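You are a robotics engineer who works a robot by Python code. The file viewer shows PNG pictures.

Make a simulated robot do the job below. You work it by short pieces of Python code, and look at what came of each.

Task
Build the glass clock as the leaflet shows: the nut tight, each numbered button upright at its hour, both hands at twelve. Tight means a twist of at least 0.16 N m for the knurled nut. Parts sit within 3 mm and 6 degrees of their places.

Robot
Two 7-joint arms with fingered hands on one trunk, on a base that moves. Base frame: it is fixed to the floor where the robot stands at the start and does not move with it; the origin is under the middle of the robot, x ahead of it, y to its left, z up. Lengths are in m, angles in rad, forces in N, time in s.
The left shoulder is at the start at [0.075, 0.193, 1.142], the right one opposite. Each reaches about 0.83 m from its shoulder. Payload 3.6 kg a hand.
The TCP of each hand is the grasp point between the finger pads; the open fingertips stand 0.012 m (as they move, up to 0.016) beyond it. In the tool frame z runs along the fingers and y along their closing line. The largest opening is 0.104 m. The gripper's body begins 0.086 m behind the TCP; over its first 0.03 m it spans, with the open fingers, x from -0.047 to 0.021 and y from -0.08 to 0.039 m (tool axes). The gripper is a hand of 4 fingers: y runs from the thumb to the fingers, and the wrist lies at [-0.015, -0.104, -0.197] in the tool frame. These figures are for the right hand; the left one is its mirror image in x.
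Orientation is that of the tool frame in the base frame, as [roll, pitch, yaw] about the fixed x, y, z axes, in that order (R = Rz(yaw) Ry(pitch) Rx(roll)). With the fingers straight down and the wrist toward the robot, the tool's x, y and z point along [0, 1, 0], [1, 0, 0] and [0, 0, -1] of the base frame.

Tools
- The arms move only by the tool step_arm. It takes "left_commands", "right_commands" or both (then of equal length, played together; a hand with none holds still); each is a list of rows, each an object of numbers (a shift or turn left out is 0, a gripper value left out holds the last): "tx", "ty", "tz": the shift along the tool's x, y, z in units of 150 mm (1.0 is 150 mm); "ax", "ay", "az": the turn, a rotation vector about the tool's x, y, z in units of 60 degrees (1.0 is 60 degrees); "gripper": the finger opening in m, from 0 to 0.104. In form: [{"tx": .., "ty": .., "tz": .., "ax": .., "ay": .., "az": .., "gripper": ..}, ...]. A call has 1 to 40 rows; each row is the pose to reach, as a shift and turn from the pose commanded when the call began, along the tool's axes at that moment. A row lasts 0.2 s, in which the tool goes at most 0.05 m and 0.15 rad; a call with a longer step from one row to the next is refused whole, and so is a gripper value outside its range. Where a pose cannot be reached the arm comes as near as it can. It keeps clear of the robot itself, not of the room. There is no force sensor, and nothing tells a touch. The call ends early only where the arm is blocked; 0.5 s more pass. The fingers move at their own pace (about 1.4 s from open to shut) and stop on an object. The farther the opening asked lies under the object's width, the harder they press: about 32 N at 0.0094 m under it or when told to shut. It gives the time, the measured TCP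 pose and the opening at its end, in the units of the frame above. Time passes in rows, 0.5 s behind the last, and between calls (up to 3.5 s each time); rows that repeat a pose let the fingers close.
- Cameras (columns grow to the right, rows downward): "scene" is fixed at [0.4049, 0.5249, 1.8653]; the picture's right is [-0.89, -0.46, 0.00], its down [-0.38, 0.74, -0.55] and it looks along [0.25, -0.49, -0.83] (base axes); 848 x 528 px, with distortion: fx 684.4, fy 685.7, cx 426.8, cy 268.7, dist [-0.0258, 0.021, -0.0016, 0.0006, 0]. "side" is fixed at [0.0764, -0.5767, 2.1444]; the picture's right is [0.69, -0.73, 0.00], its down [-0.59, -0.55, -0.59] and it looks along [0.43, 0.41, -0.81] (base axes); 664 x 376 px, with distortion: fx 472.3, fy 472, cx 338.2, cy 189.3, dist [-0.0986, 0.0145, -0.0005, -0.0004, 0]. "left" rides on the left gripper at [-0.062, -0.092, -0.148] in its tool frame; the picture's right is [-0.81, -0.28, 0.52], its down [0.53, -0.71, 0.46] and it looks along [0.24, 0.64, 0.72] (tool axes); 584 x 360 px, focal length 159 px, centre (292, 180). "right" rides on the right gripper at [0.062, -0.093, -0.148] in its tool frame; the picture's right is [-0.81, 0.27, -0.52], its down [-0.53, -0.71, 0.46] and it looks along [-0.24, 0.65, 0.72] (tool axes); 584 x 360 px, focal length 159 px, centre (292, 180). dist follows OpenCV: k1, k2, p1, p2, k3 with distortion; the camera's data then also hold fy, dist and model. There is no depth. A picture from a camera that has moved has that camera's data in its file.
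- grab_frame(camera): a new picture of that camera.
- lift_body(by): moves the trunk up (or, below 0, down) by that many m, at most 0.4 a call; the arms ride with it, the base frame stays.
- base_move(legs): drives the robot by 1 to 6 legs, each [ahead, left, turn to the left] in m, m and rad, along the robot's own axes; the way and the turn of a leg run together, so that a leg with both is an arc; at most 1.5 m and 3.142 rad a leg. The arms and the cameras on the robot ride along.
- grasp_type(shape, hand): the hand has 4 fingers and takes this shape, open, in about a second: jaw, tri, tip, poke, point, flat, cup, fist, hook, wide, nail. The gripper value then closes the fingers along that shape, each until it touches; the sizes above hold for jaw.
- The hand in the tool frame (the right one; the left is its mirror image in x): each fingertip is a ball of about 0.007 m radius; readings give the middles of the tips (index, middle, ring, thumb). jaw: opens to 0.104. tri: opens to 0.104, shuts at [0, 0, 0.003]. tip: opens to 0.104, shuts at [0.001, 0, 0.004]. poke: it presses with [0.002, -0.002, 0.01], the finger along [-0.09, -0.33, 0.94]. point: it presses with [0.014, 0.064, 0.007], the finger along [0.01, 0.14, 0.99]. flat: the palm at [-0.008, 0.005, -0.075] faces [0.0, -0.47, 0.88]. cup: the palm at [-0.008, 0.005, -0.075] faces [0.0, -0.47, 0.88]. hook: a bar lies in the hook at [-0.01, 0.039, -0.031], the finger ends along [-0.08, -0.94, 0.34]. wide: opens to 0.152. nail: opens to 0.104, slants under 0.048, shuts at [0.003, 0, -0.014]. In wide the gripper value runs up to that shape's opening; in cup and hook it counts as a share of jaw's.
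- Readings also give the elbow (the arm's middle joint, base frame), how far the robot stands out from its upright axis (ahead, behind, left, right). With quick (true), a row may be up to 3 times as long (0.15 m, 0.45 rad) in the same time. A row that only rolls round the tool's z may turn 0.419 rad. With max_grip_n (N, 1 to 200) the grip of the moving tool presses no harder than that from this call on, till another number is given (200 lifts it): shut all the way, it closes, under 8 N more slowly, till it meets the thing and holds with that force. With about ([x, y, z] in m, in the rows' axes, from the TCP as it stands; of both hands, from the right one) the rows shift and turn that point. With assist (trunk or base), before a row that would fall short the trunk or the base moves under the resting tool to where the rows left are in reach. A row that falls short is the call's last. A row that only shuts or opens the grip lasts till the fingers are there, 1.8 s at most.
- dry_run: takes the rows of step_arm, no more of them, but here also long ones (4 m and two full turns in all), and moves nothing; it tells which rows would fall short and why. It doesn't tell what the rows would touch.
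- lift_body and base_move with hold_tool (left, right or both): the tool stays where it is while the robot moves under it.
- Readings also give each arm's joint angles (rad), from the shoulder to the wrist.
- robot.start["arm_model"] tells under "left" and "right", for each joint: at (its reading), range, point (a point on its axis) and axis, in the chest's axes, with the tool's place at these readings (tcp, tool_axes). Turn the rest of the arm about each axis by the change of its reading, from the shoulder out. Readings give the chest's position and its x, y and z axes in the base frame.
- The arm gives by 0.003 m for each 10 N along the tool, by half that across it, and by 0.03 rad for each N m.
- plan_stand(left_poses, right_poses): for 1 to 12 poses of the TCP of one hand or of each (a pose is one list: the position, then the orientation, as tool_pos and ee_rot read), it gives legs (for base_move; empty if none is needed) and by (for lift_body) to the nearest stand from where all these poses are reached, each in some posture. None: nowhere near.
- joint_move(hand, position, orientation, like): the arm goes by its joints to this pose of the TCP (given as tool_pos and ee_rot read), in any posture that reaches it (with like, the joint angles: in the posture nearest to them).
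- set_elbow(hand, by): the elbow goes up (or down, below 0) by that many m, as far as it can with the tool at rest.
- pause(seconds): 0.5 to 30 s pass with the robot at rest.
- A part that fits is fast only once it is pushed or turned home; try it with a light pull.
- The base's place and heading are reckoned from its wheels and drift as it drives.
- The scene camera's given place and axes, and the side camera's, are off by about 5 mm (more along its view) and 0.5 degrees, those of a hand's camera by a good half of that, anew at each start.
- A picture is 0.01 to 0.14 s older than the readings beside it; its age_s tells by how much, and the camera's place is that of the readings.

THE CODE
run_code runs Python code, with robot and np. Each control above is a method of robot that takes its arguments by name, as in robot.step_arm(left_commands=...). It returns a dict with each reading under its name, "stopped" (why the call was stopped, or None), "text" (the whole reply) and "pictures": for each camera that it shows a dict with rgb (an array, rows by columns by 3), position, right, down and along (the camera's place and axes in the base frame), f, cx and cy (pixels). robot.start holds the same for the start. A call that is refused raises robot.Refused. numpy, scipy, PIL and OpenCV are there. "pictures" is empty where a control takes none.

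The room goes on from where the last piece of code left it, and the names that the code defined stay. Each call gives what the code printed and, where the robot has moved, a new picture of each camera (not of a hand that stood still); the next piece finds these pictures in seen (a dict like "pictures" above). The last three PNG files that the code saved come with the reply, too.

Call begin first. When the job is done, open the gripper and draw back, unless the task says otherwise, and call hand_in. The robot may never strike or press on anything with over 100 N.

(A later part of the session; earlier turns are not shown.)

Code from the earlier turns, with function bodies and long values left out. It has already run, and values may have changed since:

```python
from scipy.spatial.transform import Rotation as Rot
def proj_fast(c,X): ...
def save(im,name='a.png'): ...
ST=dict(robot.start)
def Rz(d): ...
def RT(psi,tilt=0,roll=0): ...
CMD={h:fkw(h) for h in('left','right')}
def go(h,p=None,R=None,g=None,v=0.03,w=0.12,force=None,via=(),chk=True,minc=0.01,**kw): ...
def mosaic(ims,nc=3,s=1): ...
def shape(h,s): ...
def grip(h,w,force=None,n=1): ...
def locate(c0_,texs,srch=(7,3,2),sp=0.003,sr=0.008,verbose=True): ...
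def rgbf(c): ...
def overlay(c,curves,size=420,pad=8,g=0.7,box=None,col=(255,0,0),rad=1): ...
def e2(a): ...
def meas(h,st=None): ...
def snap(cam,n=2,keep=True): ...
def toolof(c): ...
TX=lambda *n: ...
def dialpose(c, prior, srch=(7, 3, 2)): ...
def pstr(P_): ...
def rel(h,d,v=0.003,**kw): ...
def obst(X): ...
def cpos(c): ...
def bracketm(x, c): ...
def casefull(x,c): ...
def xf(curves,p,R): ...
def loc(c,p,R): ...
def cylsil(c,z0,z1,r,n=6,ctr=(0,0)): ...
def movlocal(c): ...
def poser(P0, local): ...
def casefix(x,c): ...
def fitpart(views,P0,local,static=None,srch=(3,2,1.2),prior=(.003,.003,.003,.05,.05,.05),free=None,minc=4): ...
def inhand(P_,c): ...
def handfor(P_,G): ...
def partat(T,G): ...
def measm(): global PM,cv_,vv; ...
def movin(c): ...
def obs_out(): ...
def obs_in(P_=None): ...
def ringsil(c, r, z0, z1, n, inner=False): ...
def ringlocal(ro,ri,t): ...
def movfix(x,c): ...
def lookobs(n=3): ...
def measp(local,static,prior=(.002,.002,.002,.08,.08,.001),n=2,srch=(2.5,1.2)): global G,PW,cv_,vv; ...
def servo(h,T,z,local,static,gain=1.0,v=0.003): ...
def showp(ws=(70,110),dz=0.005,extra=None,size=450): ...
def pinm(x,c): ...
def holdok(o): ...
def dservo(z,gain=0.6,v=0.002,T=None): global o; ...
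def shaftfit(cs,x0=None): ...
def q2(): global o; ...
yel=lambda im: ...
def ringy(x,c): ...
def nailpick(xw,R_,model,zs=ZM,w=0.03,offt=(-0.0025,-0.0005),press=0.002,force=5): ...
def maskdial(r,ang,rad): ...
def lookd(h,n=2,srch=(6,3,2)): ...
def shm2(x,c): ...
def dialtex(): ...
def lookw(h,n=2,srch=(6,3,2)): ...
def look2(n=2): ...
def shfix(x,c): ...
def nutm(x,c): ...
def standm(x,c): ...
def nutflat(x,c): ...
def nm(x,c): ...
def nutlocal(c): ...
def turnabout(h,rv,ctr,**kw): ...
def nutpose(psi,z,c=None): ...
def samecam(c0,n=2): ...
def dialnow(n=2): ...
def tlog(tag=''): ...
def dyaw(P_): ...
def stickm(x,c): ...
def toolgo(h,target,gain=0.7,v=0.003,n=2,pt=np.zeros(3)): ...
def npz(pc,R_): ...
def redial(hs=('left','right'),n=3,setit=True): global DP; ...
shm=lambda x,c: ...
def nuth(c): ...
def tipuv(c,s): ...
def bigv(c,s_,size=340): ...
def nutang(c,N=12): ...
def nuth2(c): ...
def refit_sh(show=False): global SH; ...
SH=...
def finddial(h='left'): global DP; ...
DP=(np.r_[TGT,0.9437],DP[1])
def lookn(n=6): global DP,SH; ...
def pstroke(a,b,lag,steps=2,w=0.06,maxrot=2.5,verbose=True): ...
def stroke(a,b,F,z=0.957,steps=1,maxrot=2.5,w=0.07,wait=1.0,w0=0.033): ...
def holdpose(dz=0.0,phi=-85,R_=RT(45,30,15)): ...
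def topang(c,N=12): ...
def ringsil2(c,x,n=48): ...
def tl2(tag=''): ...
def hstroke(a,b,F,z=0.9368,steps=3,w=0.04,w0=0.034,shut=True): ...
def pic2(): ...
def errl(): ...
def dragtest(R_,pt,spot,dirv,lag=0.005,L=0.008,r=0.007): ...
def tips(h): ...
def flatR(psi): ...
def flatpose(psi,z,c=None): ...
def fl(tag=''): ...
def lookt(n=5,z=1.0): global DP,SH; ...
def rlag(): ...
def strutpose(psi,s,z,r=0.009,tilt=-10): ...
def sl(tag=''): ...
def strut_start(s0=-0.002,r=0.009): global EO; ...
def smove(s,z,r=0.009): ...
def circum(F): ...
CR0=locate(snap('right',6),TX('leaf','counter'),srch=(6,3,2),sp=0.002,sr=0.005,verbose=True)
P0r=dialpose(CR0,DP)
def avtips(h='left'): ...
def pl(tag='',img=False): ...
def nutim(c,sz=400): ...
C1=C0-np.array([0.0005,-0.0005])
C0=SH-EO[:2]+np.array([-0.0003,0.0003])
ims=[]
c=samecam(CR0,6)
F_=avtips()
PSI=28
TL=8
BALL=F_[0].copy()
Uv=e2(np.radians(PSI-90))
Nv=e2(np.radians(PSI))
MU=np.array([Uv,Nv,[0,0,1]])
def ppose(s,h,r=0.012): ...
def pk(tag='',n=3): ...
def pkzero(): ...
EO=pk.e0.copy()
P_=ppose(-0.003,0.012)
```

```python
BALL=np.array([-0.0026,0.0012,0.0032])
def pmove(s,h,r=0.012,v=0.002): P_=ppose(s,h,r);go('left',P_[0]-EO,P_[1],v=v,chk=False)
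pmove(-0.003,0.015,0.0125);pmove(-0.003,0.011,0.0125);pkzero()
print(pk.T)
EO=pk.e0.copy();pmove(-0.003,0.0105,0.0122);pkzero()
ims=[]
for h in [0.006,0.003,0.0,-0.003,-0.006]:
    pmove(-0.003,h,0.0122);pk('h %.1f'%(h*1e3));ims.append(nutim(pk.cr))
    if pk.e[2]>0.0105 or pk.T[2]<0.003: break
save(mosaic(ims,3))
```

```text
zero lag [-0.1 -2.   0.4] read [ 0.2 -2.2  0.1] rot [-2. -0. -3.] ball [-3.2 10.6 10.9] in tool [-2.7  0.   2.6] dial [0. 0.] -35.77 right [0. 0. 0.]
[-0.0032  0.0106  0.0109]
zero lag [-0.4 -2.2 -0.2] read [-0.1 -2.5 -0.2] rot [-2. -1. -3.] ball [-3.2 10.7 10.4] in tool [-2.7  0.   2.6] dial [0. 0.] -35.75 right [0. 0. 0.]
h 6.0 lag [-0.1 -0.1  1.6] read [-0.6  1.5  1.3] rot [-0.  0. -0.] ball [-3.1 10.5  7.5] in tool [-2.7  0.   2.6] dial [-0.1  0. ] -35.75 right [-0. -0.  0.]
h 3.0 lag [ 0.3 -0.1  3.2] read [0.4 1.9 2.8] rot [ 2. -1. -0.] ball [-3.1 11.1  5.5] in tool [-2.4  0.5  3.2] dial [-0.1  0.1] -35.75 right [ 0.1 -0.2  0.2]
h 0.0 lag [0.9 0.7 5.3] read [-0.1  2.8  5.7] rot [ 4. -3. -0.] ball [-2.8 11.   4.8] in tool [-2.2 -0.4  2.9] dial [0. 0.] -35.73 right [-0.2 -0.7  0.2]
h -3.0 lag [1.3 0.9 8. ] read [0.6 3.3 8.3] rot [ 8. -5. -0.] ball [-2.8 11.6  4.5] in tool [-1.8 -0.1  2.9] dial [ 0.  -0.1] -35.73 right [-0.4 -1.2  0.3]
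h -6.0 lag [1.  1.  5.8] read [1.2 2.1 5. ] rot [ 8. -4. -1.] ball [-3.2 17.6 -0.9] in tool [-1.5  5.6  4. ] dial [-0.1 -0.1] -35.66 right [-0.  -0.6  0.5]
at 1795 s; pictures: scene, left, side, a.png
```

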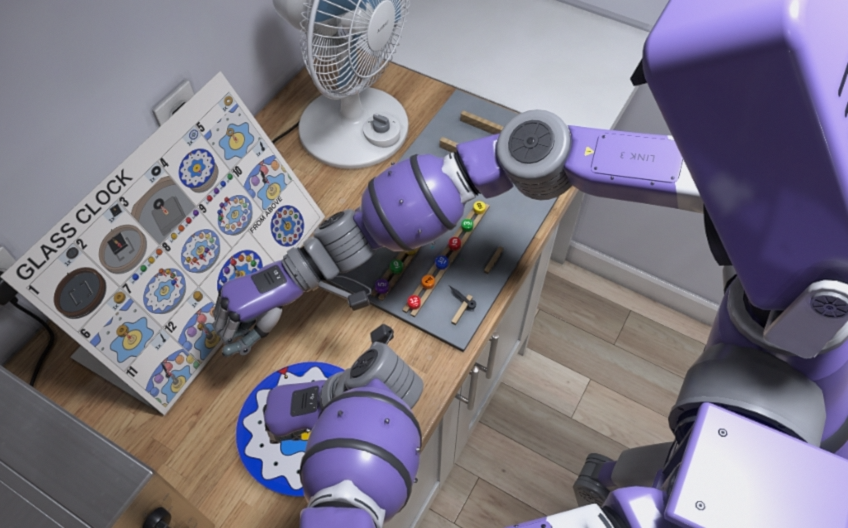

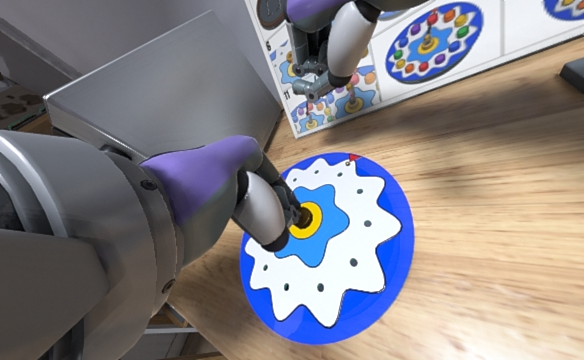

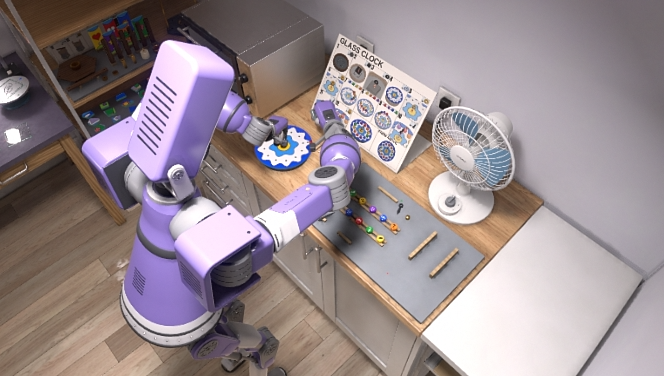

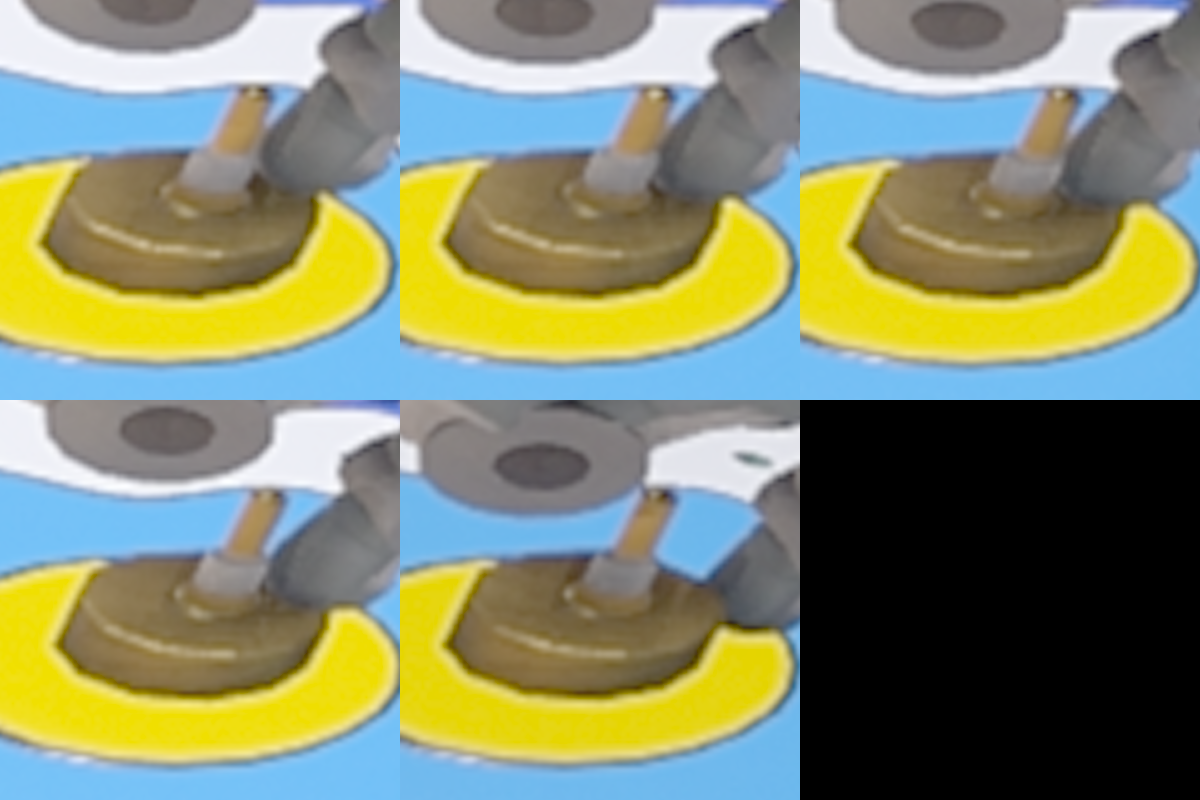

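```python
rel('left',[0,0,0.010],v=0.002);rel('left',[0,0,0.035],v=0.006)
go('left',np.r_[SH,1.005],RT(28),v=0.008,chk=False)
shape('left','tri');grip('left',0.023,force=200,n=3)
c=samecam(CR0,4);print(nutang(c),pstr(dialpose(c,DP)))
CT=np.array([-0.0015,0.0012,0])
pl.e0=np.zeros(3);pl.r0=np.zeros(3)
go('left',*nutpose(28,0.975,SH+[0.001,0.001]),v=0.005,chk=False);pl('free')
go('left',*nutpose(28,0.966,SH-pl.e[:2]),v=0.003,chk=False);pl('free');C0=SH-pl.e[:2]
go('left',*nutpose(28,0.960,C0),v=0.002,chk=False);pl('free');pl.e0=pl.e.copy();pl.r0=pl.rv.copy();ims=[nutim(dialnow.c)]
print('nut in tool',(pl.p[1].T@(np.r_[SH,0.9525]-pl.p[0])*1e3).round(1))
for z in [0.955,0.951,0.948,0.946]:
    go('left',*nutpose(28,z,C0),v=0.002,chk=False);pl('z%.3f'%z);ims.append(nutim(dialnow.c))
    if pl.e[2]>0.0075 or np.linalg.norm(pl.dd)>0.004: break
print('nut in tool',(pl.p[1].T@(np.r_[SH,0.9525]-pl.p[0])*1e3).round(1))
save(mosaic(ims,3))
```

```text
([(0.161, 21.5)], array([0.707, 0.291, 0.953])) [0.7078 0.2923 0.9425] yaw -35.15 tilt [-0.05 -0.36]
free lag [-1.1 -1.5  1. ] rot [-0.  0. -3.] r [17.6 19.4 20.8] h [19.  19.  20.5] tips [[-8.2, 17.1, 4.5], [8.5, 18.3, 4.5], [-0.9, -19.6, 3.0]] dial [-0.5  0.3] 0.35
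free lag [-1.8 -0.7  1.1] rot [ 0.  0. -3.] r [17.  20.1 20.9] h [10.1 10.1 11.7] tips [[-8.2, 17.1, 4.5], [8.5, 18.3, 4.5], [-0.9, -19.6, 3.0]] dial [-0.4  0.3] 0.39
free lag [-1.7 -0.9  1.3] rot [ 1. -1. -3.] r [17.8 19.7 20.5] h [4.3 4.3 5.8] tips [[-8.2, 17.1, 4.5], [8.5, 18.3, 4.5], [-0.9, -19.6, 3.0]] dial [-0.5  0.4] 0.32
nut in tool [-1.3  1.1  8.8]
z0.955 lag [ 0.3 -0.2  0.1] rot [-1.  0. -0.] r [18.1 19.7 20.3] h [-0.5 -0.5  0.9] tips [[-8.2, 17.1, 4.5], [8.5, 18.3, 4.5], [-0.9, -19.6, 3.0]] dial [-0.4  0.3] 0.3
z0.951 lag [ 0.4 -0.2  3.5] rot [-3. -4.  1.] r [17.4 19.3 21. ] h [-1.1 -1.2  0.3] tips [[-8.2, 17.1, 4.5], [8.5, 18.3, 4.5], [-0.9, -19.6, 3.0]] dial [0.3 0.3] 0.17
z0.948 lag [ 0.6 -0.8  6.3] rot [-5. -4. -1.] r [18.8 19.9 20.7] h [-1.  -0.4  0.2] tips [[-7.8, 18.8, 4.2], [9.1, 19.2, 3.5], [1.5, -19.1, 2.8]] dial [0.4 0.4] 0.24
z0.946 lag [ 0.4 -1.3  7.9] rot [-7. -2. -1.] r [15.4 17.  20.7] h [-0.6 -1.2  1. ] tips [[-8.0, 15.5, 3.3], [9.0, 17.2, 3.8], [0.5, -18.1, 1.7]] dial [0.8 0.8] 0.21
nut in tool [0.1 1.5 2.7]
at 1810 s; pictures: scene, left, side, a.png
```

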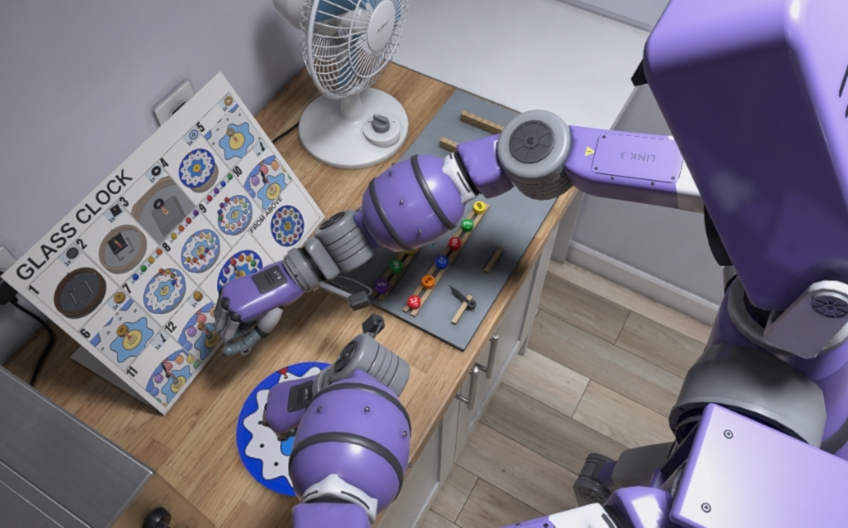

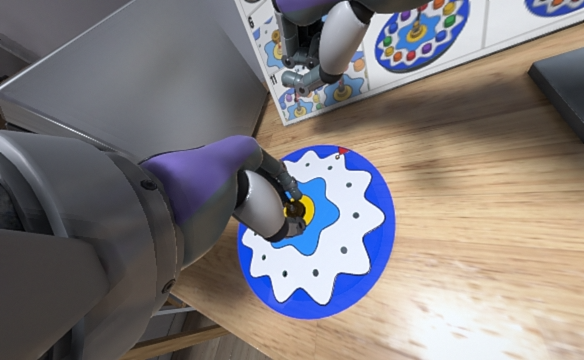

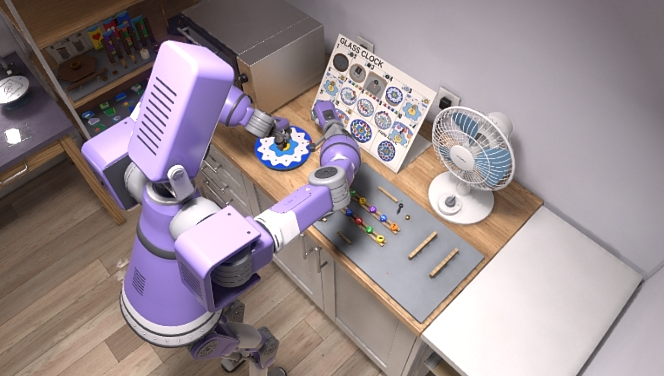

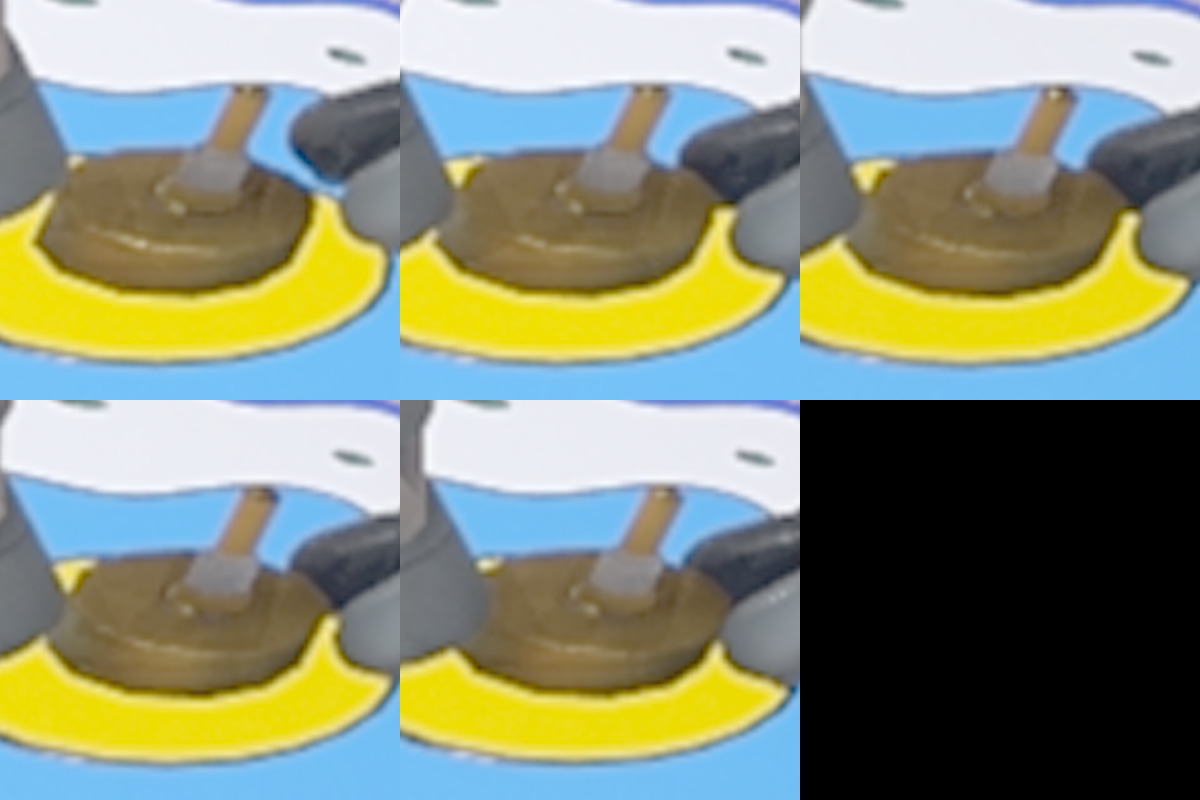

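```python
ims=[]
for F in [14,24]:
    grip('left',0.0,force=F,n=2);pl('F %d w %.4f'%(F,ST['left_grip_width']));ims.append(nutim(samecam(CR0,4)))
    if ST['left_grip_width']<0.008 or np.linalg.norm(pl.dd)>0.004: break
print('nut in tool',(pl.p[1].T@(np.r_[SH,0.9525]-pl.p[0])*1e3).round(1))
save(mosaic(ims,2))
```

```text
F 14 w 0.0217 lag [ 0.4 -1.2  7.8] rot [-6. -3. -0.] r [16.1 17.4 18.5] h [ 0.  -1.2  0.7] tips [[-8.4, 15.9, 2.7], [9.0, 17.2, 3.8], [0.7, -16.3, 1.9]] dial [0.7 0.5] 0.31
F 24 w 0.0192 lag [ 0.1 -1.4  7.7] rot [-4. -3. -0.] r [15.8 17.4 18.3] h [-0.6 -1.3  0.2] tips [[-10.3, 14.4, 3.2], [9.0, 17.2, 3.8], [0.6, -15.9, 2.3]] dial [0.6 0.2] 0.22
nut in tool [-0.   1.7  2.5]
at 1812 s; pictures: scene, left, side, a.png
```

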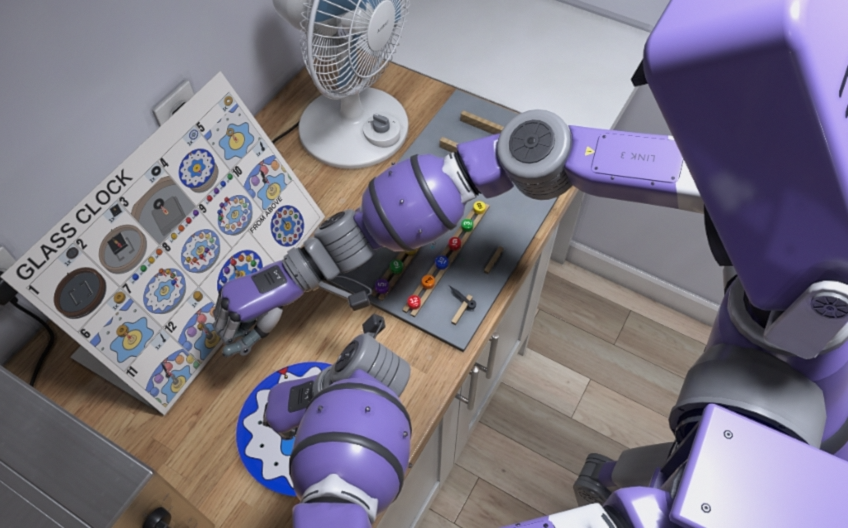

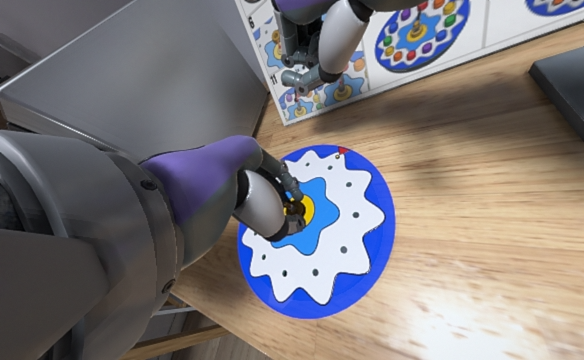

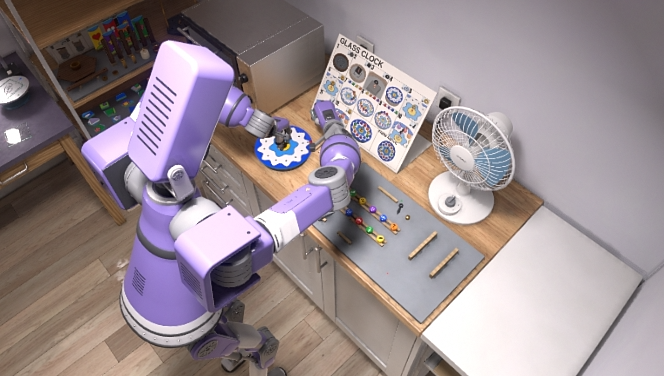

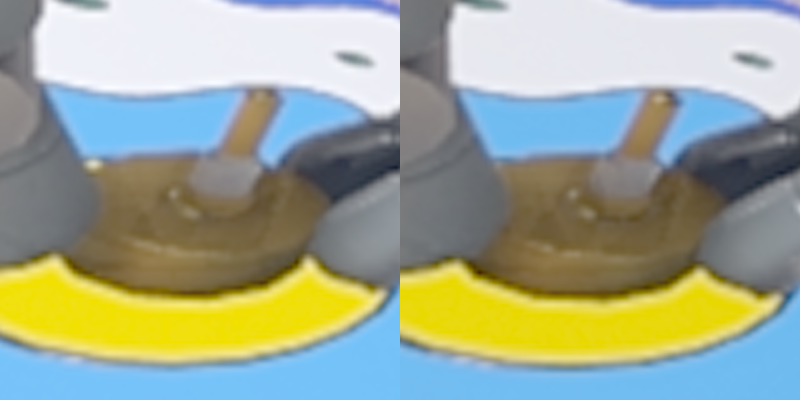

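```python
ims=[]
for ps in [22,16,10,4,-2,-8]:
    go('left',*nutpose(ps,0.946,C0),w=0.05,chk=False);pl('psi %d w %.4f'%(ps,ST['left_grip_width']));ims.append(nutim(samecam(CR0,4)))
    if ST['left_grip_width']<0.008 or np.linalg.norm(pl.dd)>0.004 or abs(avtips()[3,0])>0.007: break
save(mosaic(ims,3))
```

```text
psi 22 w 0.0180 lag [ 0.2 -1.3  7.7] rot [-5. -3. 13.] r [15.8 17.9 18.3] h [-0.6 -0.5  0.7] tips [[-10.3, 14.4, 3.2], [10.1, 16.9, 3.0], [-1.4, -16.0, 1.8]] dial [0.8 0.2] 0.24
psi 16 w 0.0164 lag [ 0.8 -0.8  8. ] rot [-7. -1.  0.] r [16.5 16.7 17.8] h [-0.3 -0.8  0.9] tips [[-10.3, 14.4, 3.2], [11.2, 13.9, 3.5], [-2.9, -16.1, 1.9]] dial [0.8 0.6] 0.21
psi 10 w 0.0141 lag [0.4 2.3 7.2] rot [-0. -2.  2.] r [11.7 15.5 11.1] h [-0.6  1.1  0.8] tips [[-9.6, 12.1, 2.7], [10.0, 7.2, 1.0], [-6.2, -9.4, 1.2]] dial [ 1.4 -0.6] -0.06
psi 4 w 0.0054 lag [-1.7 -4.8  8.5] rot [-6. -6. -3.] r [13.7 14.5 14.2] h [0.6 7.9 4.2] tips [[-8.4, 11.4, 2.8], [10.2, -6.2, -4.7], [-7.8, 0.2, -0.9]] dial [3.9 1.5] 0.28
at 1817 s; pictures: scene, left, side, a.png
```

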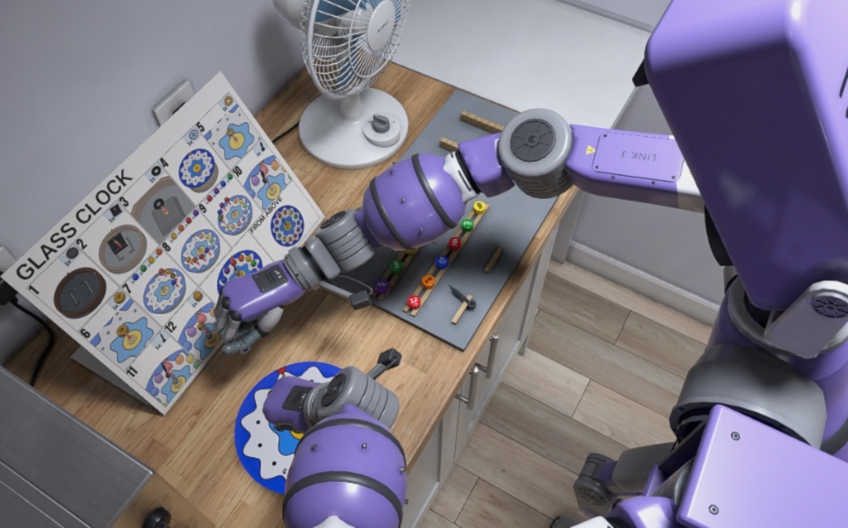

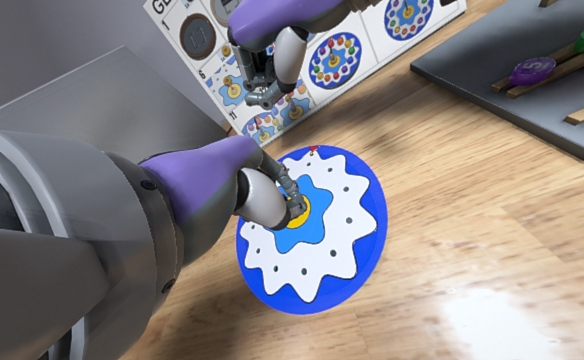

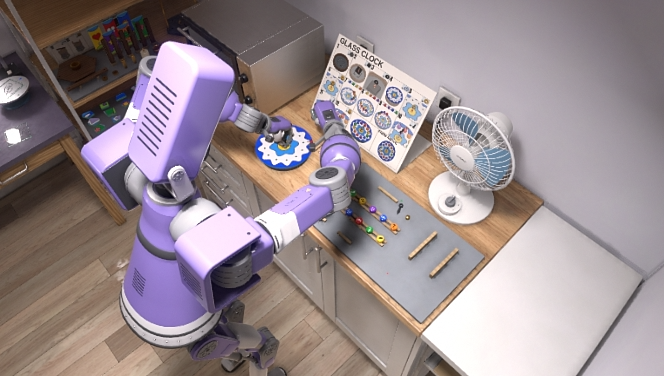

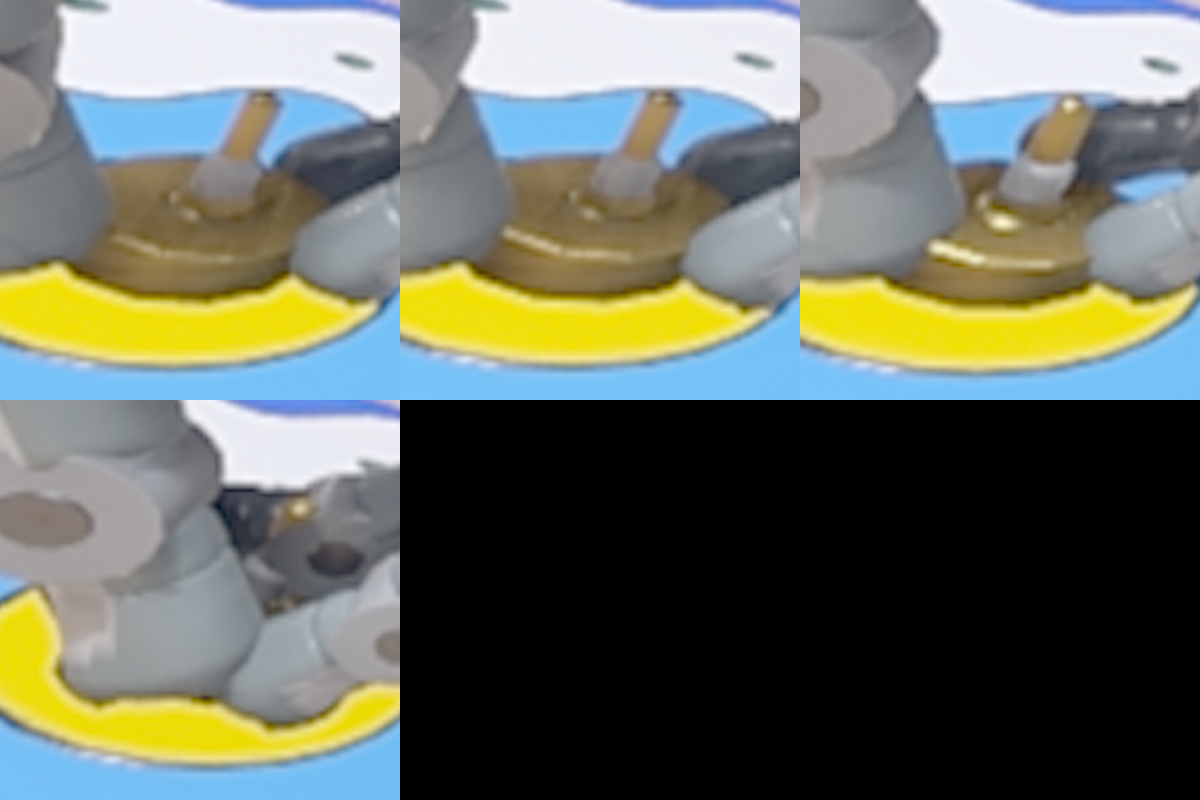

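```python
grip('left',0.0,force=2,n=2);pl('eased w %.4f'%ST['left_grip_width']);ims=[nutim(dialnow.c)]
for dz in [0.008,0.006,0.006,0.008]:
    rel('left',[0,0,dz],v=0.002);pl('up w %.4f'%ST['left_grip_width']);ims.append(nutim(dialnow.c))
    P_=dialnow(1)
    if P_ is None or P_[0][2]-P0r[0][2]>0.002: print('dial lifts',P_ and pstr(P_));break
save(mosaic(ims,3))
```

```text
eased w 0.0048 lag [-1.5 -4.4  8.8] rot [-8. -6. -4.] r [14.  13.  15.5] h [0.  7.2 4.3] tips [[-9.2, 11.3, 3.7], [10.2, -4.7, -3.7], [-9.8, -0.7, -0.6]] dial [3.7 1.2] 0.2
up w 0.0054 lag [-1.1 -3.1  3.2] rot [-4. -2.  0.] r [13.4 10.2 14.1] h [2.3 8.9 3.9] tips [[-9.2, 11.9, 3.8], [9.9, -1.6, -3.0], [-7.4, -4.6, 2.1]] dial [3. 1.] 0.38
up w 0.0049 lag [-0.4 -1.1  0.8] rot [ 0.  1. -0.] r [12.6  9.2 10.1] h [5.1 9.6 8.2] tips [[-8.8, 12.7, 4.5], [9.2, 1.7, 0.0], [-2.2, -5.8, 1.4]] dial [2.4 0.7] 0.36
up w 0.0035 lag [ 0.1  0.2 -0.5] rot [2. 1. 1.] r [10.3 10.9 10.2] h [10.2 11.2 11.6] tips [[-7.1, 10.9, 4.1], [9.0, 8.2, 3.1], [0.2, -7.2, 2.7]] dial [1.9 1.1] 0.36
up w 0.0003 lag [-0.2  0.2 -1.4] rot [2. 1. 1.] r [ 8.5 10.3  7.9] h [18.1 16.8 18.1] tips [[-8.9, 6.5, 3.3], [9.1, 4.4, 4.6], [0.1, -4.8, 3.3]] dial [1.8 0.6] 0.4
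at 1822 s; pictures: scene, left, side, a.png
```

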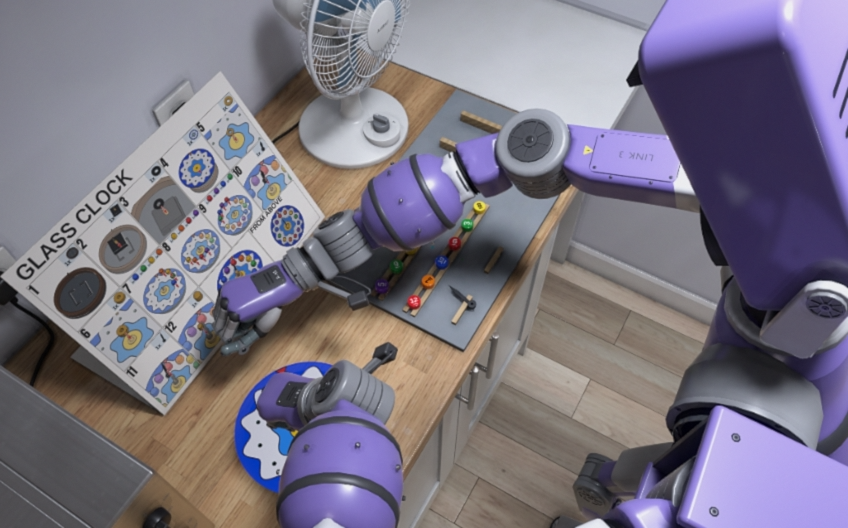

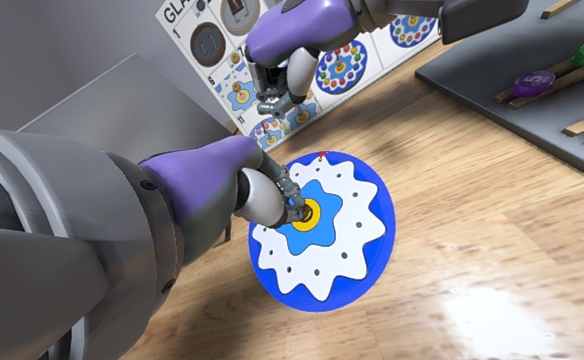

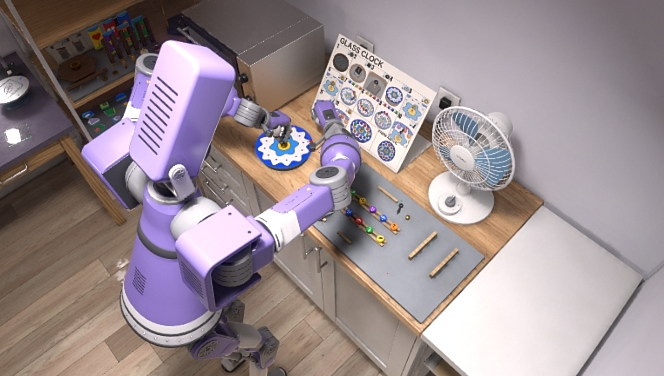

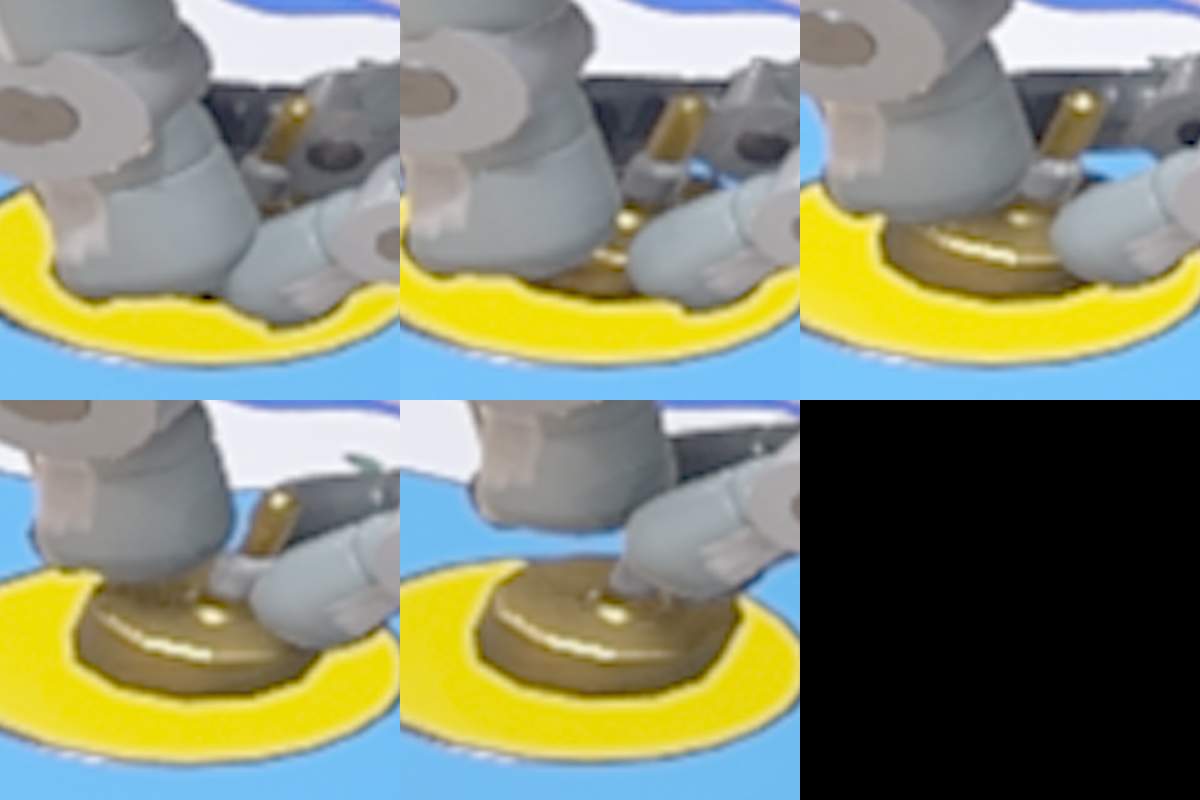

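```python
grip('left',0.02,force=200,n=2)
go('left',*nutpose(28,0.99,C1),via=[(np.r_[CMD['left'][0][:2],0.99],None)],v=0.006,w=0.12,chk=False)
c=samecam(CR0,8);P_=dialpose(c,DP);dd=P_[0][:2]-P0r[0][:2];print(dd,pstr(P_))
SH0=SH.copy();DP0=DP
SH=SH+dd;DP=(np.r_[DP[0][:2]+dd,0.9437],Rz(dyaw(P_)));P0r=P_
r=nutang(c);print(r,'rel',(r[0][0][1]-dyaw(P_))%30)
save(nutim(c,700))
```

```text
[0.0017 0.0008] [0.7101 0.2931 0.9427] yaw -35.25 tilt [-0.13 -0.4 ]
([(0.141, 4.9)], array([0.7097, 0.2918, 0.953 ])) rel 10.151019622757921
at 1825 s; pictures: scene, left, side, a.png
```

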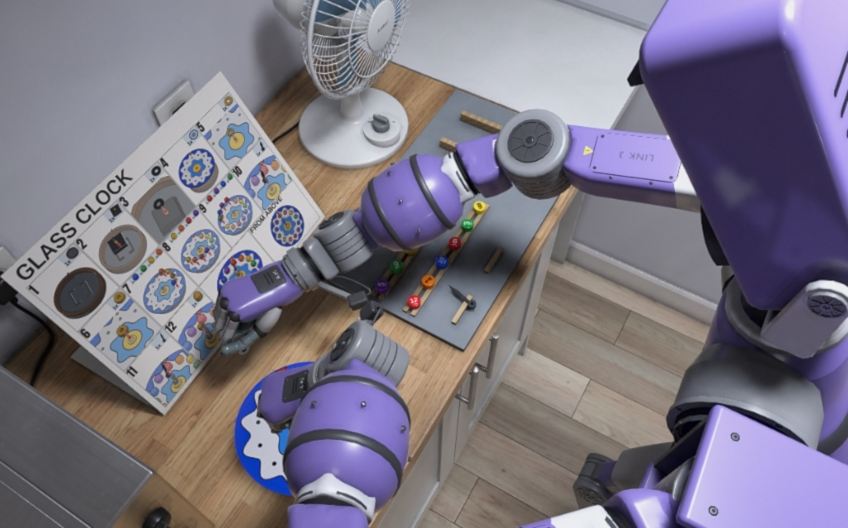

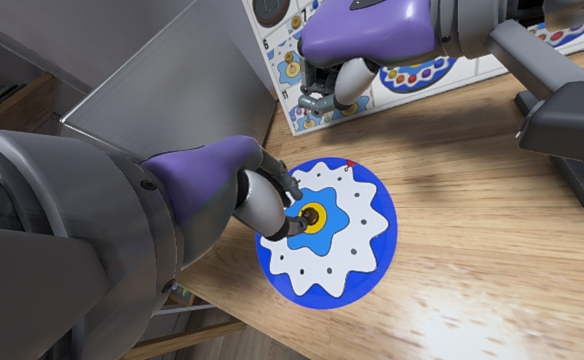

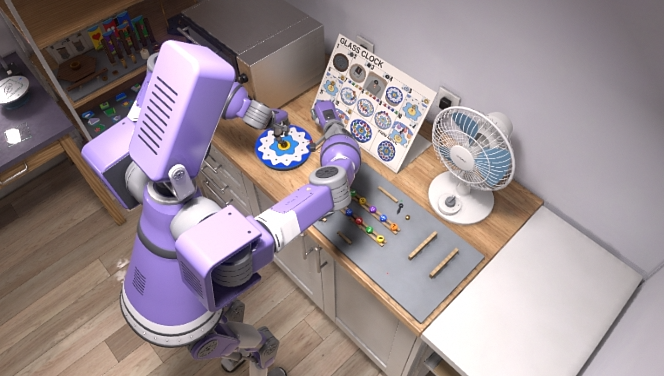

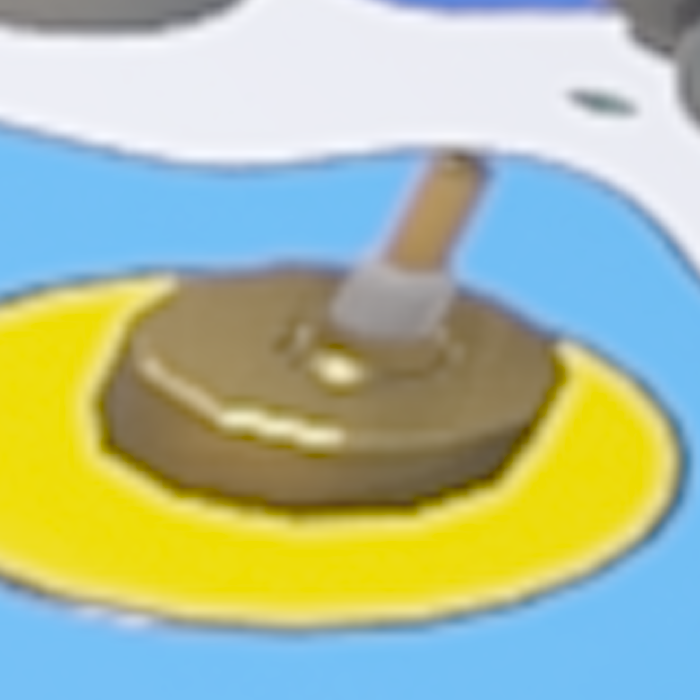

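```python
from scipy.ndimage import map_coordinates
def facet(c,half=50,zb=0.9440,ctr=None,mid=None,plot=False):
    cp=np.array(c['position']);Pd=dialpose(c,DP);ctr=SH+(Pd[0][:2]-P0r[0][:2]) if ctr is None else ctr
    a0=np.degrees(np.arctan2(*(cp[:2]-ctr)[::-1])) if mid is None else mid
    ph=np.radians(np.arange(a0-half,a0+half+0.1,1.5));rs=np.arange(0.007,0.0165,0.0001)
    X=np.stack([ctr[0]+np.outer(np.cos(ph),rs),ctr[1]+np.outer(np.sin(ph),rs),np.full((len(ph),len(rs)),zb+Pd[0][2]-P0r[0][2])],-1)
    uv=proj_fast(c,X.reshape(-1,3));im=rgbf(c);Y=(im[...,0]+im[...,1])/2
    V=map_coordinates(Y,[uv[:,1],uv[:,0]],order=3).reshape(len(ph),-1);Bc=map_coordinates(im[...,2],[uv[:,1],uv[:,0]],order=1).reshape(len(ph),-1)
    r=np.full(len(ph),np.nan)
    for i in range(len(ph)):
        hi=np.median(V[i,-22:-6]);
        if hi<130 or np.median(Bc[i,-22:-6])>0.55*hi: continue
        lo=V[i,:-20].min();th=(lo+hi)/2;k=np.where(V[i,:-10]<th)[0]
        if len(k): k=k[-1];r[i]=rs[k]+0.0001*(th-V[i,k])/(V[i,k+1]-V[i,k])
    ok=np.isfinite(r);best=[]
    for it in range(3):
        t=ph[ok]-np.radians(a0);A=np.c_[np.ones(ok.sum()),np.cos(t),np.sin(t),np.cos(12*ph[ok]),np.sin(12*ph[ok])]
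        k=np.linalg.lstsq(A,r[ok],rcond=None)[0];res=r[ok]-A@k;idx=np.where(ok)[0];ok[idx[np.abs(res)>max(0.00018,2.5*np.median(np.abs(res))*1.5)]]=False
    ang=np.degrees(np.arctan2(k[4],k[3]))/12;facet.d=(np.degrees(ph),r,ok)
    return dict(rel=round((ang-dyaw(Pd))%30,1),amp=round(np.hypot(k[3],k[4])*1e3,3),n=int(ok.sum()),res=round(res.std()*1e3,3),r=round(np.nanmedian(r)*1e3,1),a0=round(a0))
for half in [70,50,40]:
    for k in range(2): print(half,facet(samecam(CR0,6),half))
print('before',facet(CR0,50))
```

```text
70 {'rel': np.float64(13.5), 'amp': np.float64(0.131), 'n': 94, 'res': np.float64(0.098), 'r': np.float64(10.7), 'a0': -88}
70 {'rel': np.float64(13.6), 'amp': np.float64(0.131), 'n': 94, 'res': np.float64(0.098), 'r': np.float64(10.7), 'a0': -88}
50 {'rel': np.float64(13.9), 'amp': np.float64(0.127), 'n': 67, 'res': np.float64(0.101), 'r': np.float64(10.7), 'a0': -88}
50 {'rel': np.float64(13.9), 'amp': np.float64(0.127), 'n': 67, 'res': np.float64(0.101), 'r': np.float64(10.7), 'a0': -88}
40 {'rel': np.float64(13.8), 'amp': np.float64(0.153), 'n': 49, 'res': np.float64(0.065), 'r': np.float64(10.7), 'a0': -88}
40 {'rel': np.float64(13.9), 'amp': np.float64(0.151), 'n': 49, 'res': np.float64(0.065), 'r': np.float64(10.7), 'a0': -88}
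before {'rel': np.float64(27.1), 'amp': np.float64(0.147), 'n': 65, 'res': np.float64(0.078), 'r': np.float64(10.6), 'a0': -88}
at 1825 s; pictures: none, as the robot has not moved
```

```python
def sidedown(psi,lag=0.0075,cx=-0.002,w0=0.023):
    global CT,C0,ZD
    CT=np.array([cx,0.0012,0])
    go('left',*nutpose(psi,0.975,SH+[0.001,0.001]),via=[(np.r_[CMD['left'][0][:2],max(0.975,CMD['left'][0][2])],None)],v=0.005,w=0.12,chk=False,g=w0+0.006,force=200)
    grip('left',w0,n=2)
    p,R=toolof(lookw('left',2));e=p-CMD['left'][0]
    go('left',*nutpose(psi,0.963,SH-e[:2]),v=0.003,chk=False)
    p,R=toolof(lookw('left',2));e=p-CMD['left'][0];C0=SH-e[:2]-0.0008*e2(np.radians(psi-90))[:2]*1.2
    go('left',*nutpose(psi,0.959,C0),v=0.002,chk=False)
    pl.e0=np.zeros(3);pl.r0=np.zeros(3);pl('free');pl.e0=pl.e.copy();pl.r0=pl.rv.copy()
    ZD=0.9552-pl.e0[2]-lag
    go('left',*nutpose(psi,ZD,C0),v=0.002,chk=False);pl('down')
    print('nut in tool',(pl.p[1].T@(np.r_[SH,0.9525]-pl.p[0])*1e3).round(1))
def fs(tag):
    pl(tag+' w %.4f'%ST['left_grip_width']);c=samecam(CR0,5);f=facet(c,42);print('    facet',f['rel'],f['amp'],f['n'],f['res']);return nutim(c,300)
sidedown(28)
ims=[fs('open')]
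grip('left',0.016,n=3);ims.append(fs('shut'))
for ps in [24,20,16,12]:
    go('left',*nutpose(ps,ZD,C0),w=0.04,chk=False);ims.append(fs('psi %d'%ps))
    if np.linalg.norm(pl.dd)>0.004 or abs(avtips()[3,0])>0.006: break
save(mosaic(ims,3))
```

```text
free lag [-1.5 -1.6  0.7] rot [-3. -2. -2.] r [17.8 20.7 20.9] h [4. 3. 4.] tips [[-8.5, 18.7, 3.2], [8.9, 19.1, 4.1], [-0.7, -18.9, 3.2]] dial [0.2 0.1] 0.02
down lag [0.8 0.  8.2] rot [-4. -3. -1.] r [17.3 19.1 23.3] h [ 0.3 -1.3  0.4] tips [[-8.5, 18.7, 3.2], [8.9, 18.1, 4.7], [1.3, -20.5, 3.0]] dial [1.4 0.7] -0.02
nut in tool [-2.2  1.   3.4]
open w 0.0229 lag [0.8 0.  8.2] rot [-4. -3. -1.] r [17.3 19.2 23.3] h [ 0.3 -1.3  0.4] tips [[-8.5, 18.7, 3.2], [8.9, 18.1, 4.7], [1.3, -20.5, 3.0]] dial [1.4 0.7] -0.0
    facet 12.4 0.131 57 0.066
shut w 0.0196 lag [ 0.7 -0.4  7.6] rot [-2. -4. -1.] r [14.9 16.4 20. ] h [-1.4 -0.   1. ] tips [[-10.1, 15.4, 4.3], [9.7, 14.7, 2.8], [0.7, -16.8, 1.7]] dial [1.6 0.9] -0.01
    facet 11.3 0.162 56 0.057
psi 24 w 0.0206 lag [0.6 0.3 7.8] rot [-0. -3. 25.] r [15.6 17.3 20. ] h [-1.5  0.2  0.7] tips [[-9.3, 17.0, 4.6], [9.7, 14.9, 2.8], [-0.6, -17.0, 2.2]] dial [1.7 0.8] -0.0
    facet 11.5 0.187 57 0.063
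psi 20 w 0.0206 lag [0.4 0.9 8. ] rot [-3. -3.  8.] r [15.2 17.5 20.2] h [-1.3  0.3  1.4] tips [[-9.3, 17.0, 4.6], [9.7, 14.9, 2.8], [-1.7, -17.1, 1.7]] dial [1.8 0.7] 0.03
    facet 13.4 0.167 57 0.089
psi 16 w 0.0161 lag [-1.   1.6 11.1] rot [6. 4. 3.] r [10.2 15.8 13.1] h [3.5 4.5 6. ] tips [[-8.2, 14.4, 2.7], [9.2, 11.3, 1.8], [1.0, -6.9, 0.3]] dial [ 2.5 -0.2] -0.23
    facet 12.5 0.14 57 0.046
psi 12 w 0.0183 lag [ 0.1  1.6 11.4] rot [ 4. -1.  9.] r [10.3 17.  12.4] h [3.8 4.4 6.3] tips [[-9.5, 13.2, 2.9], [10.5, 11.3, 2.3], [1.0, -6.9, 0.3]] dial [ 2.7 -0.4] -0.21
    facet 14.3 0.165 57 0.079
at 1836 s; pictures: scene, left, side, a.png
```

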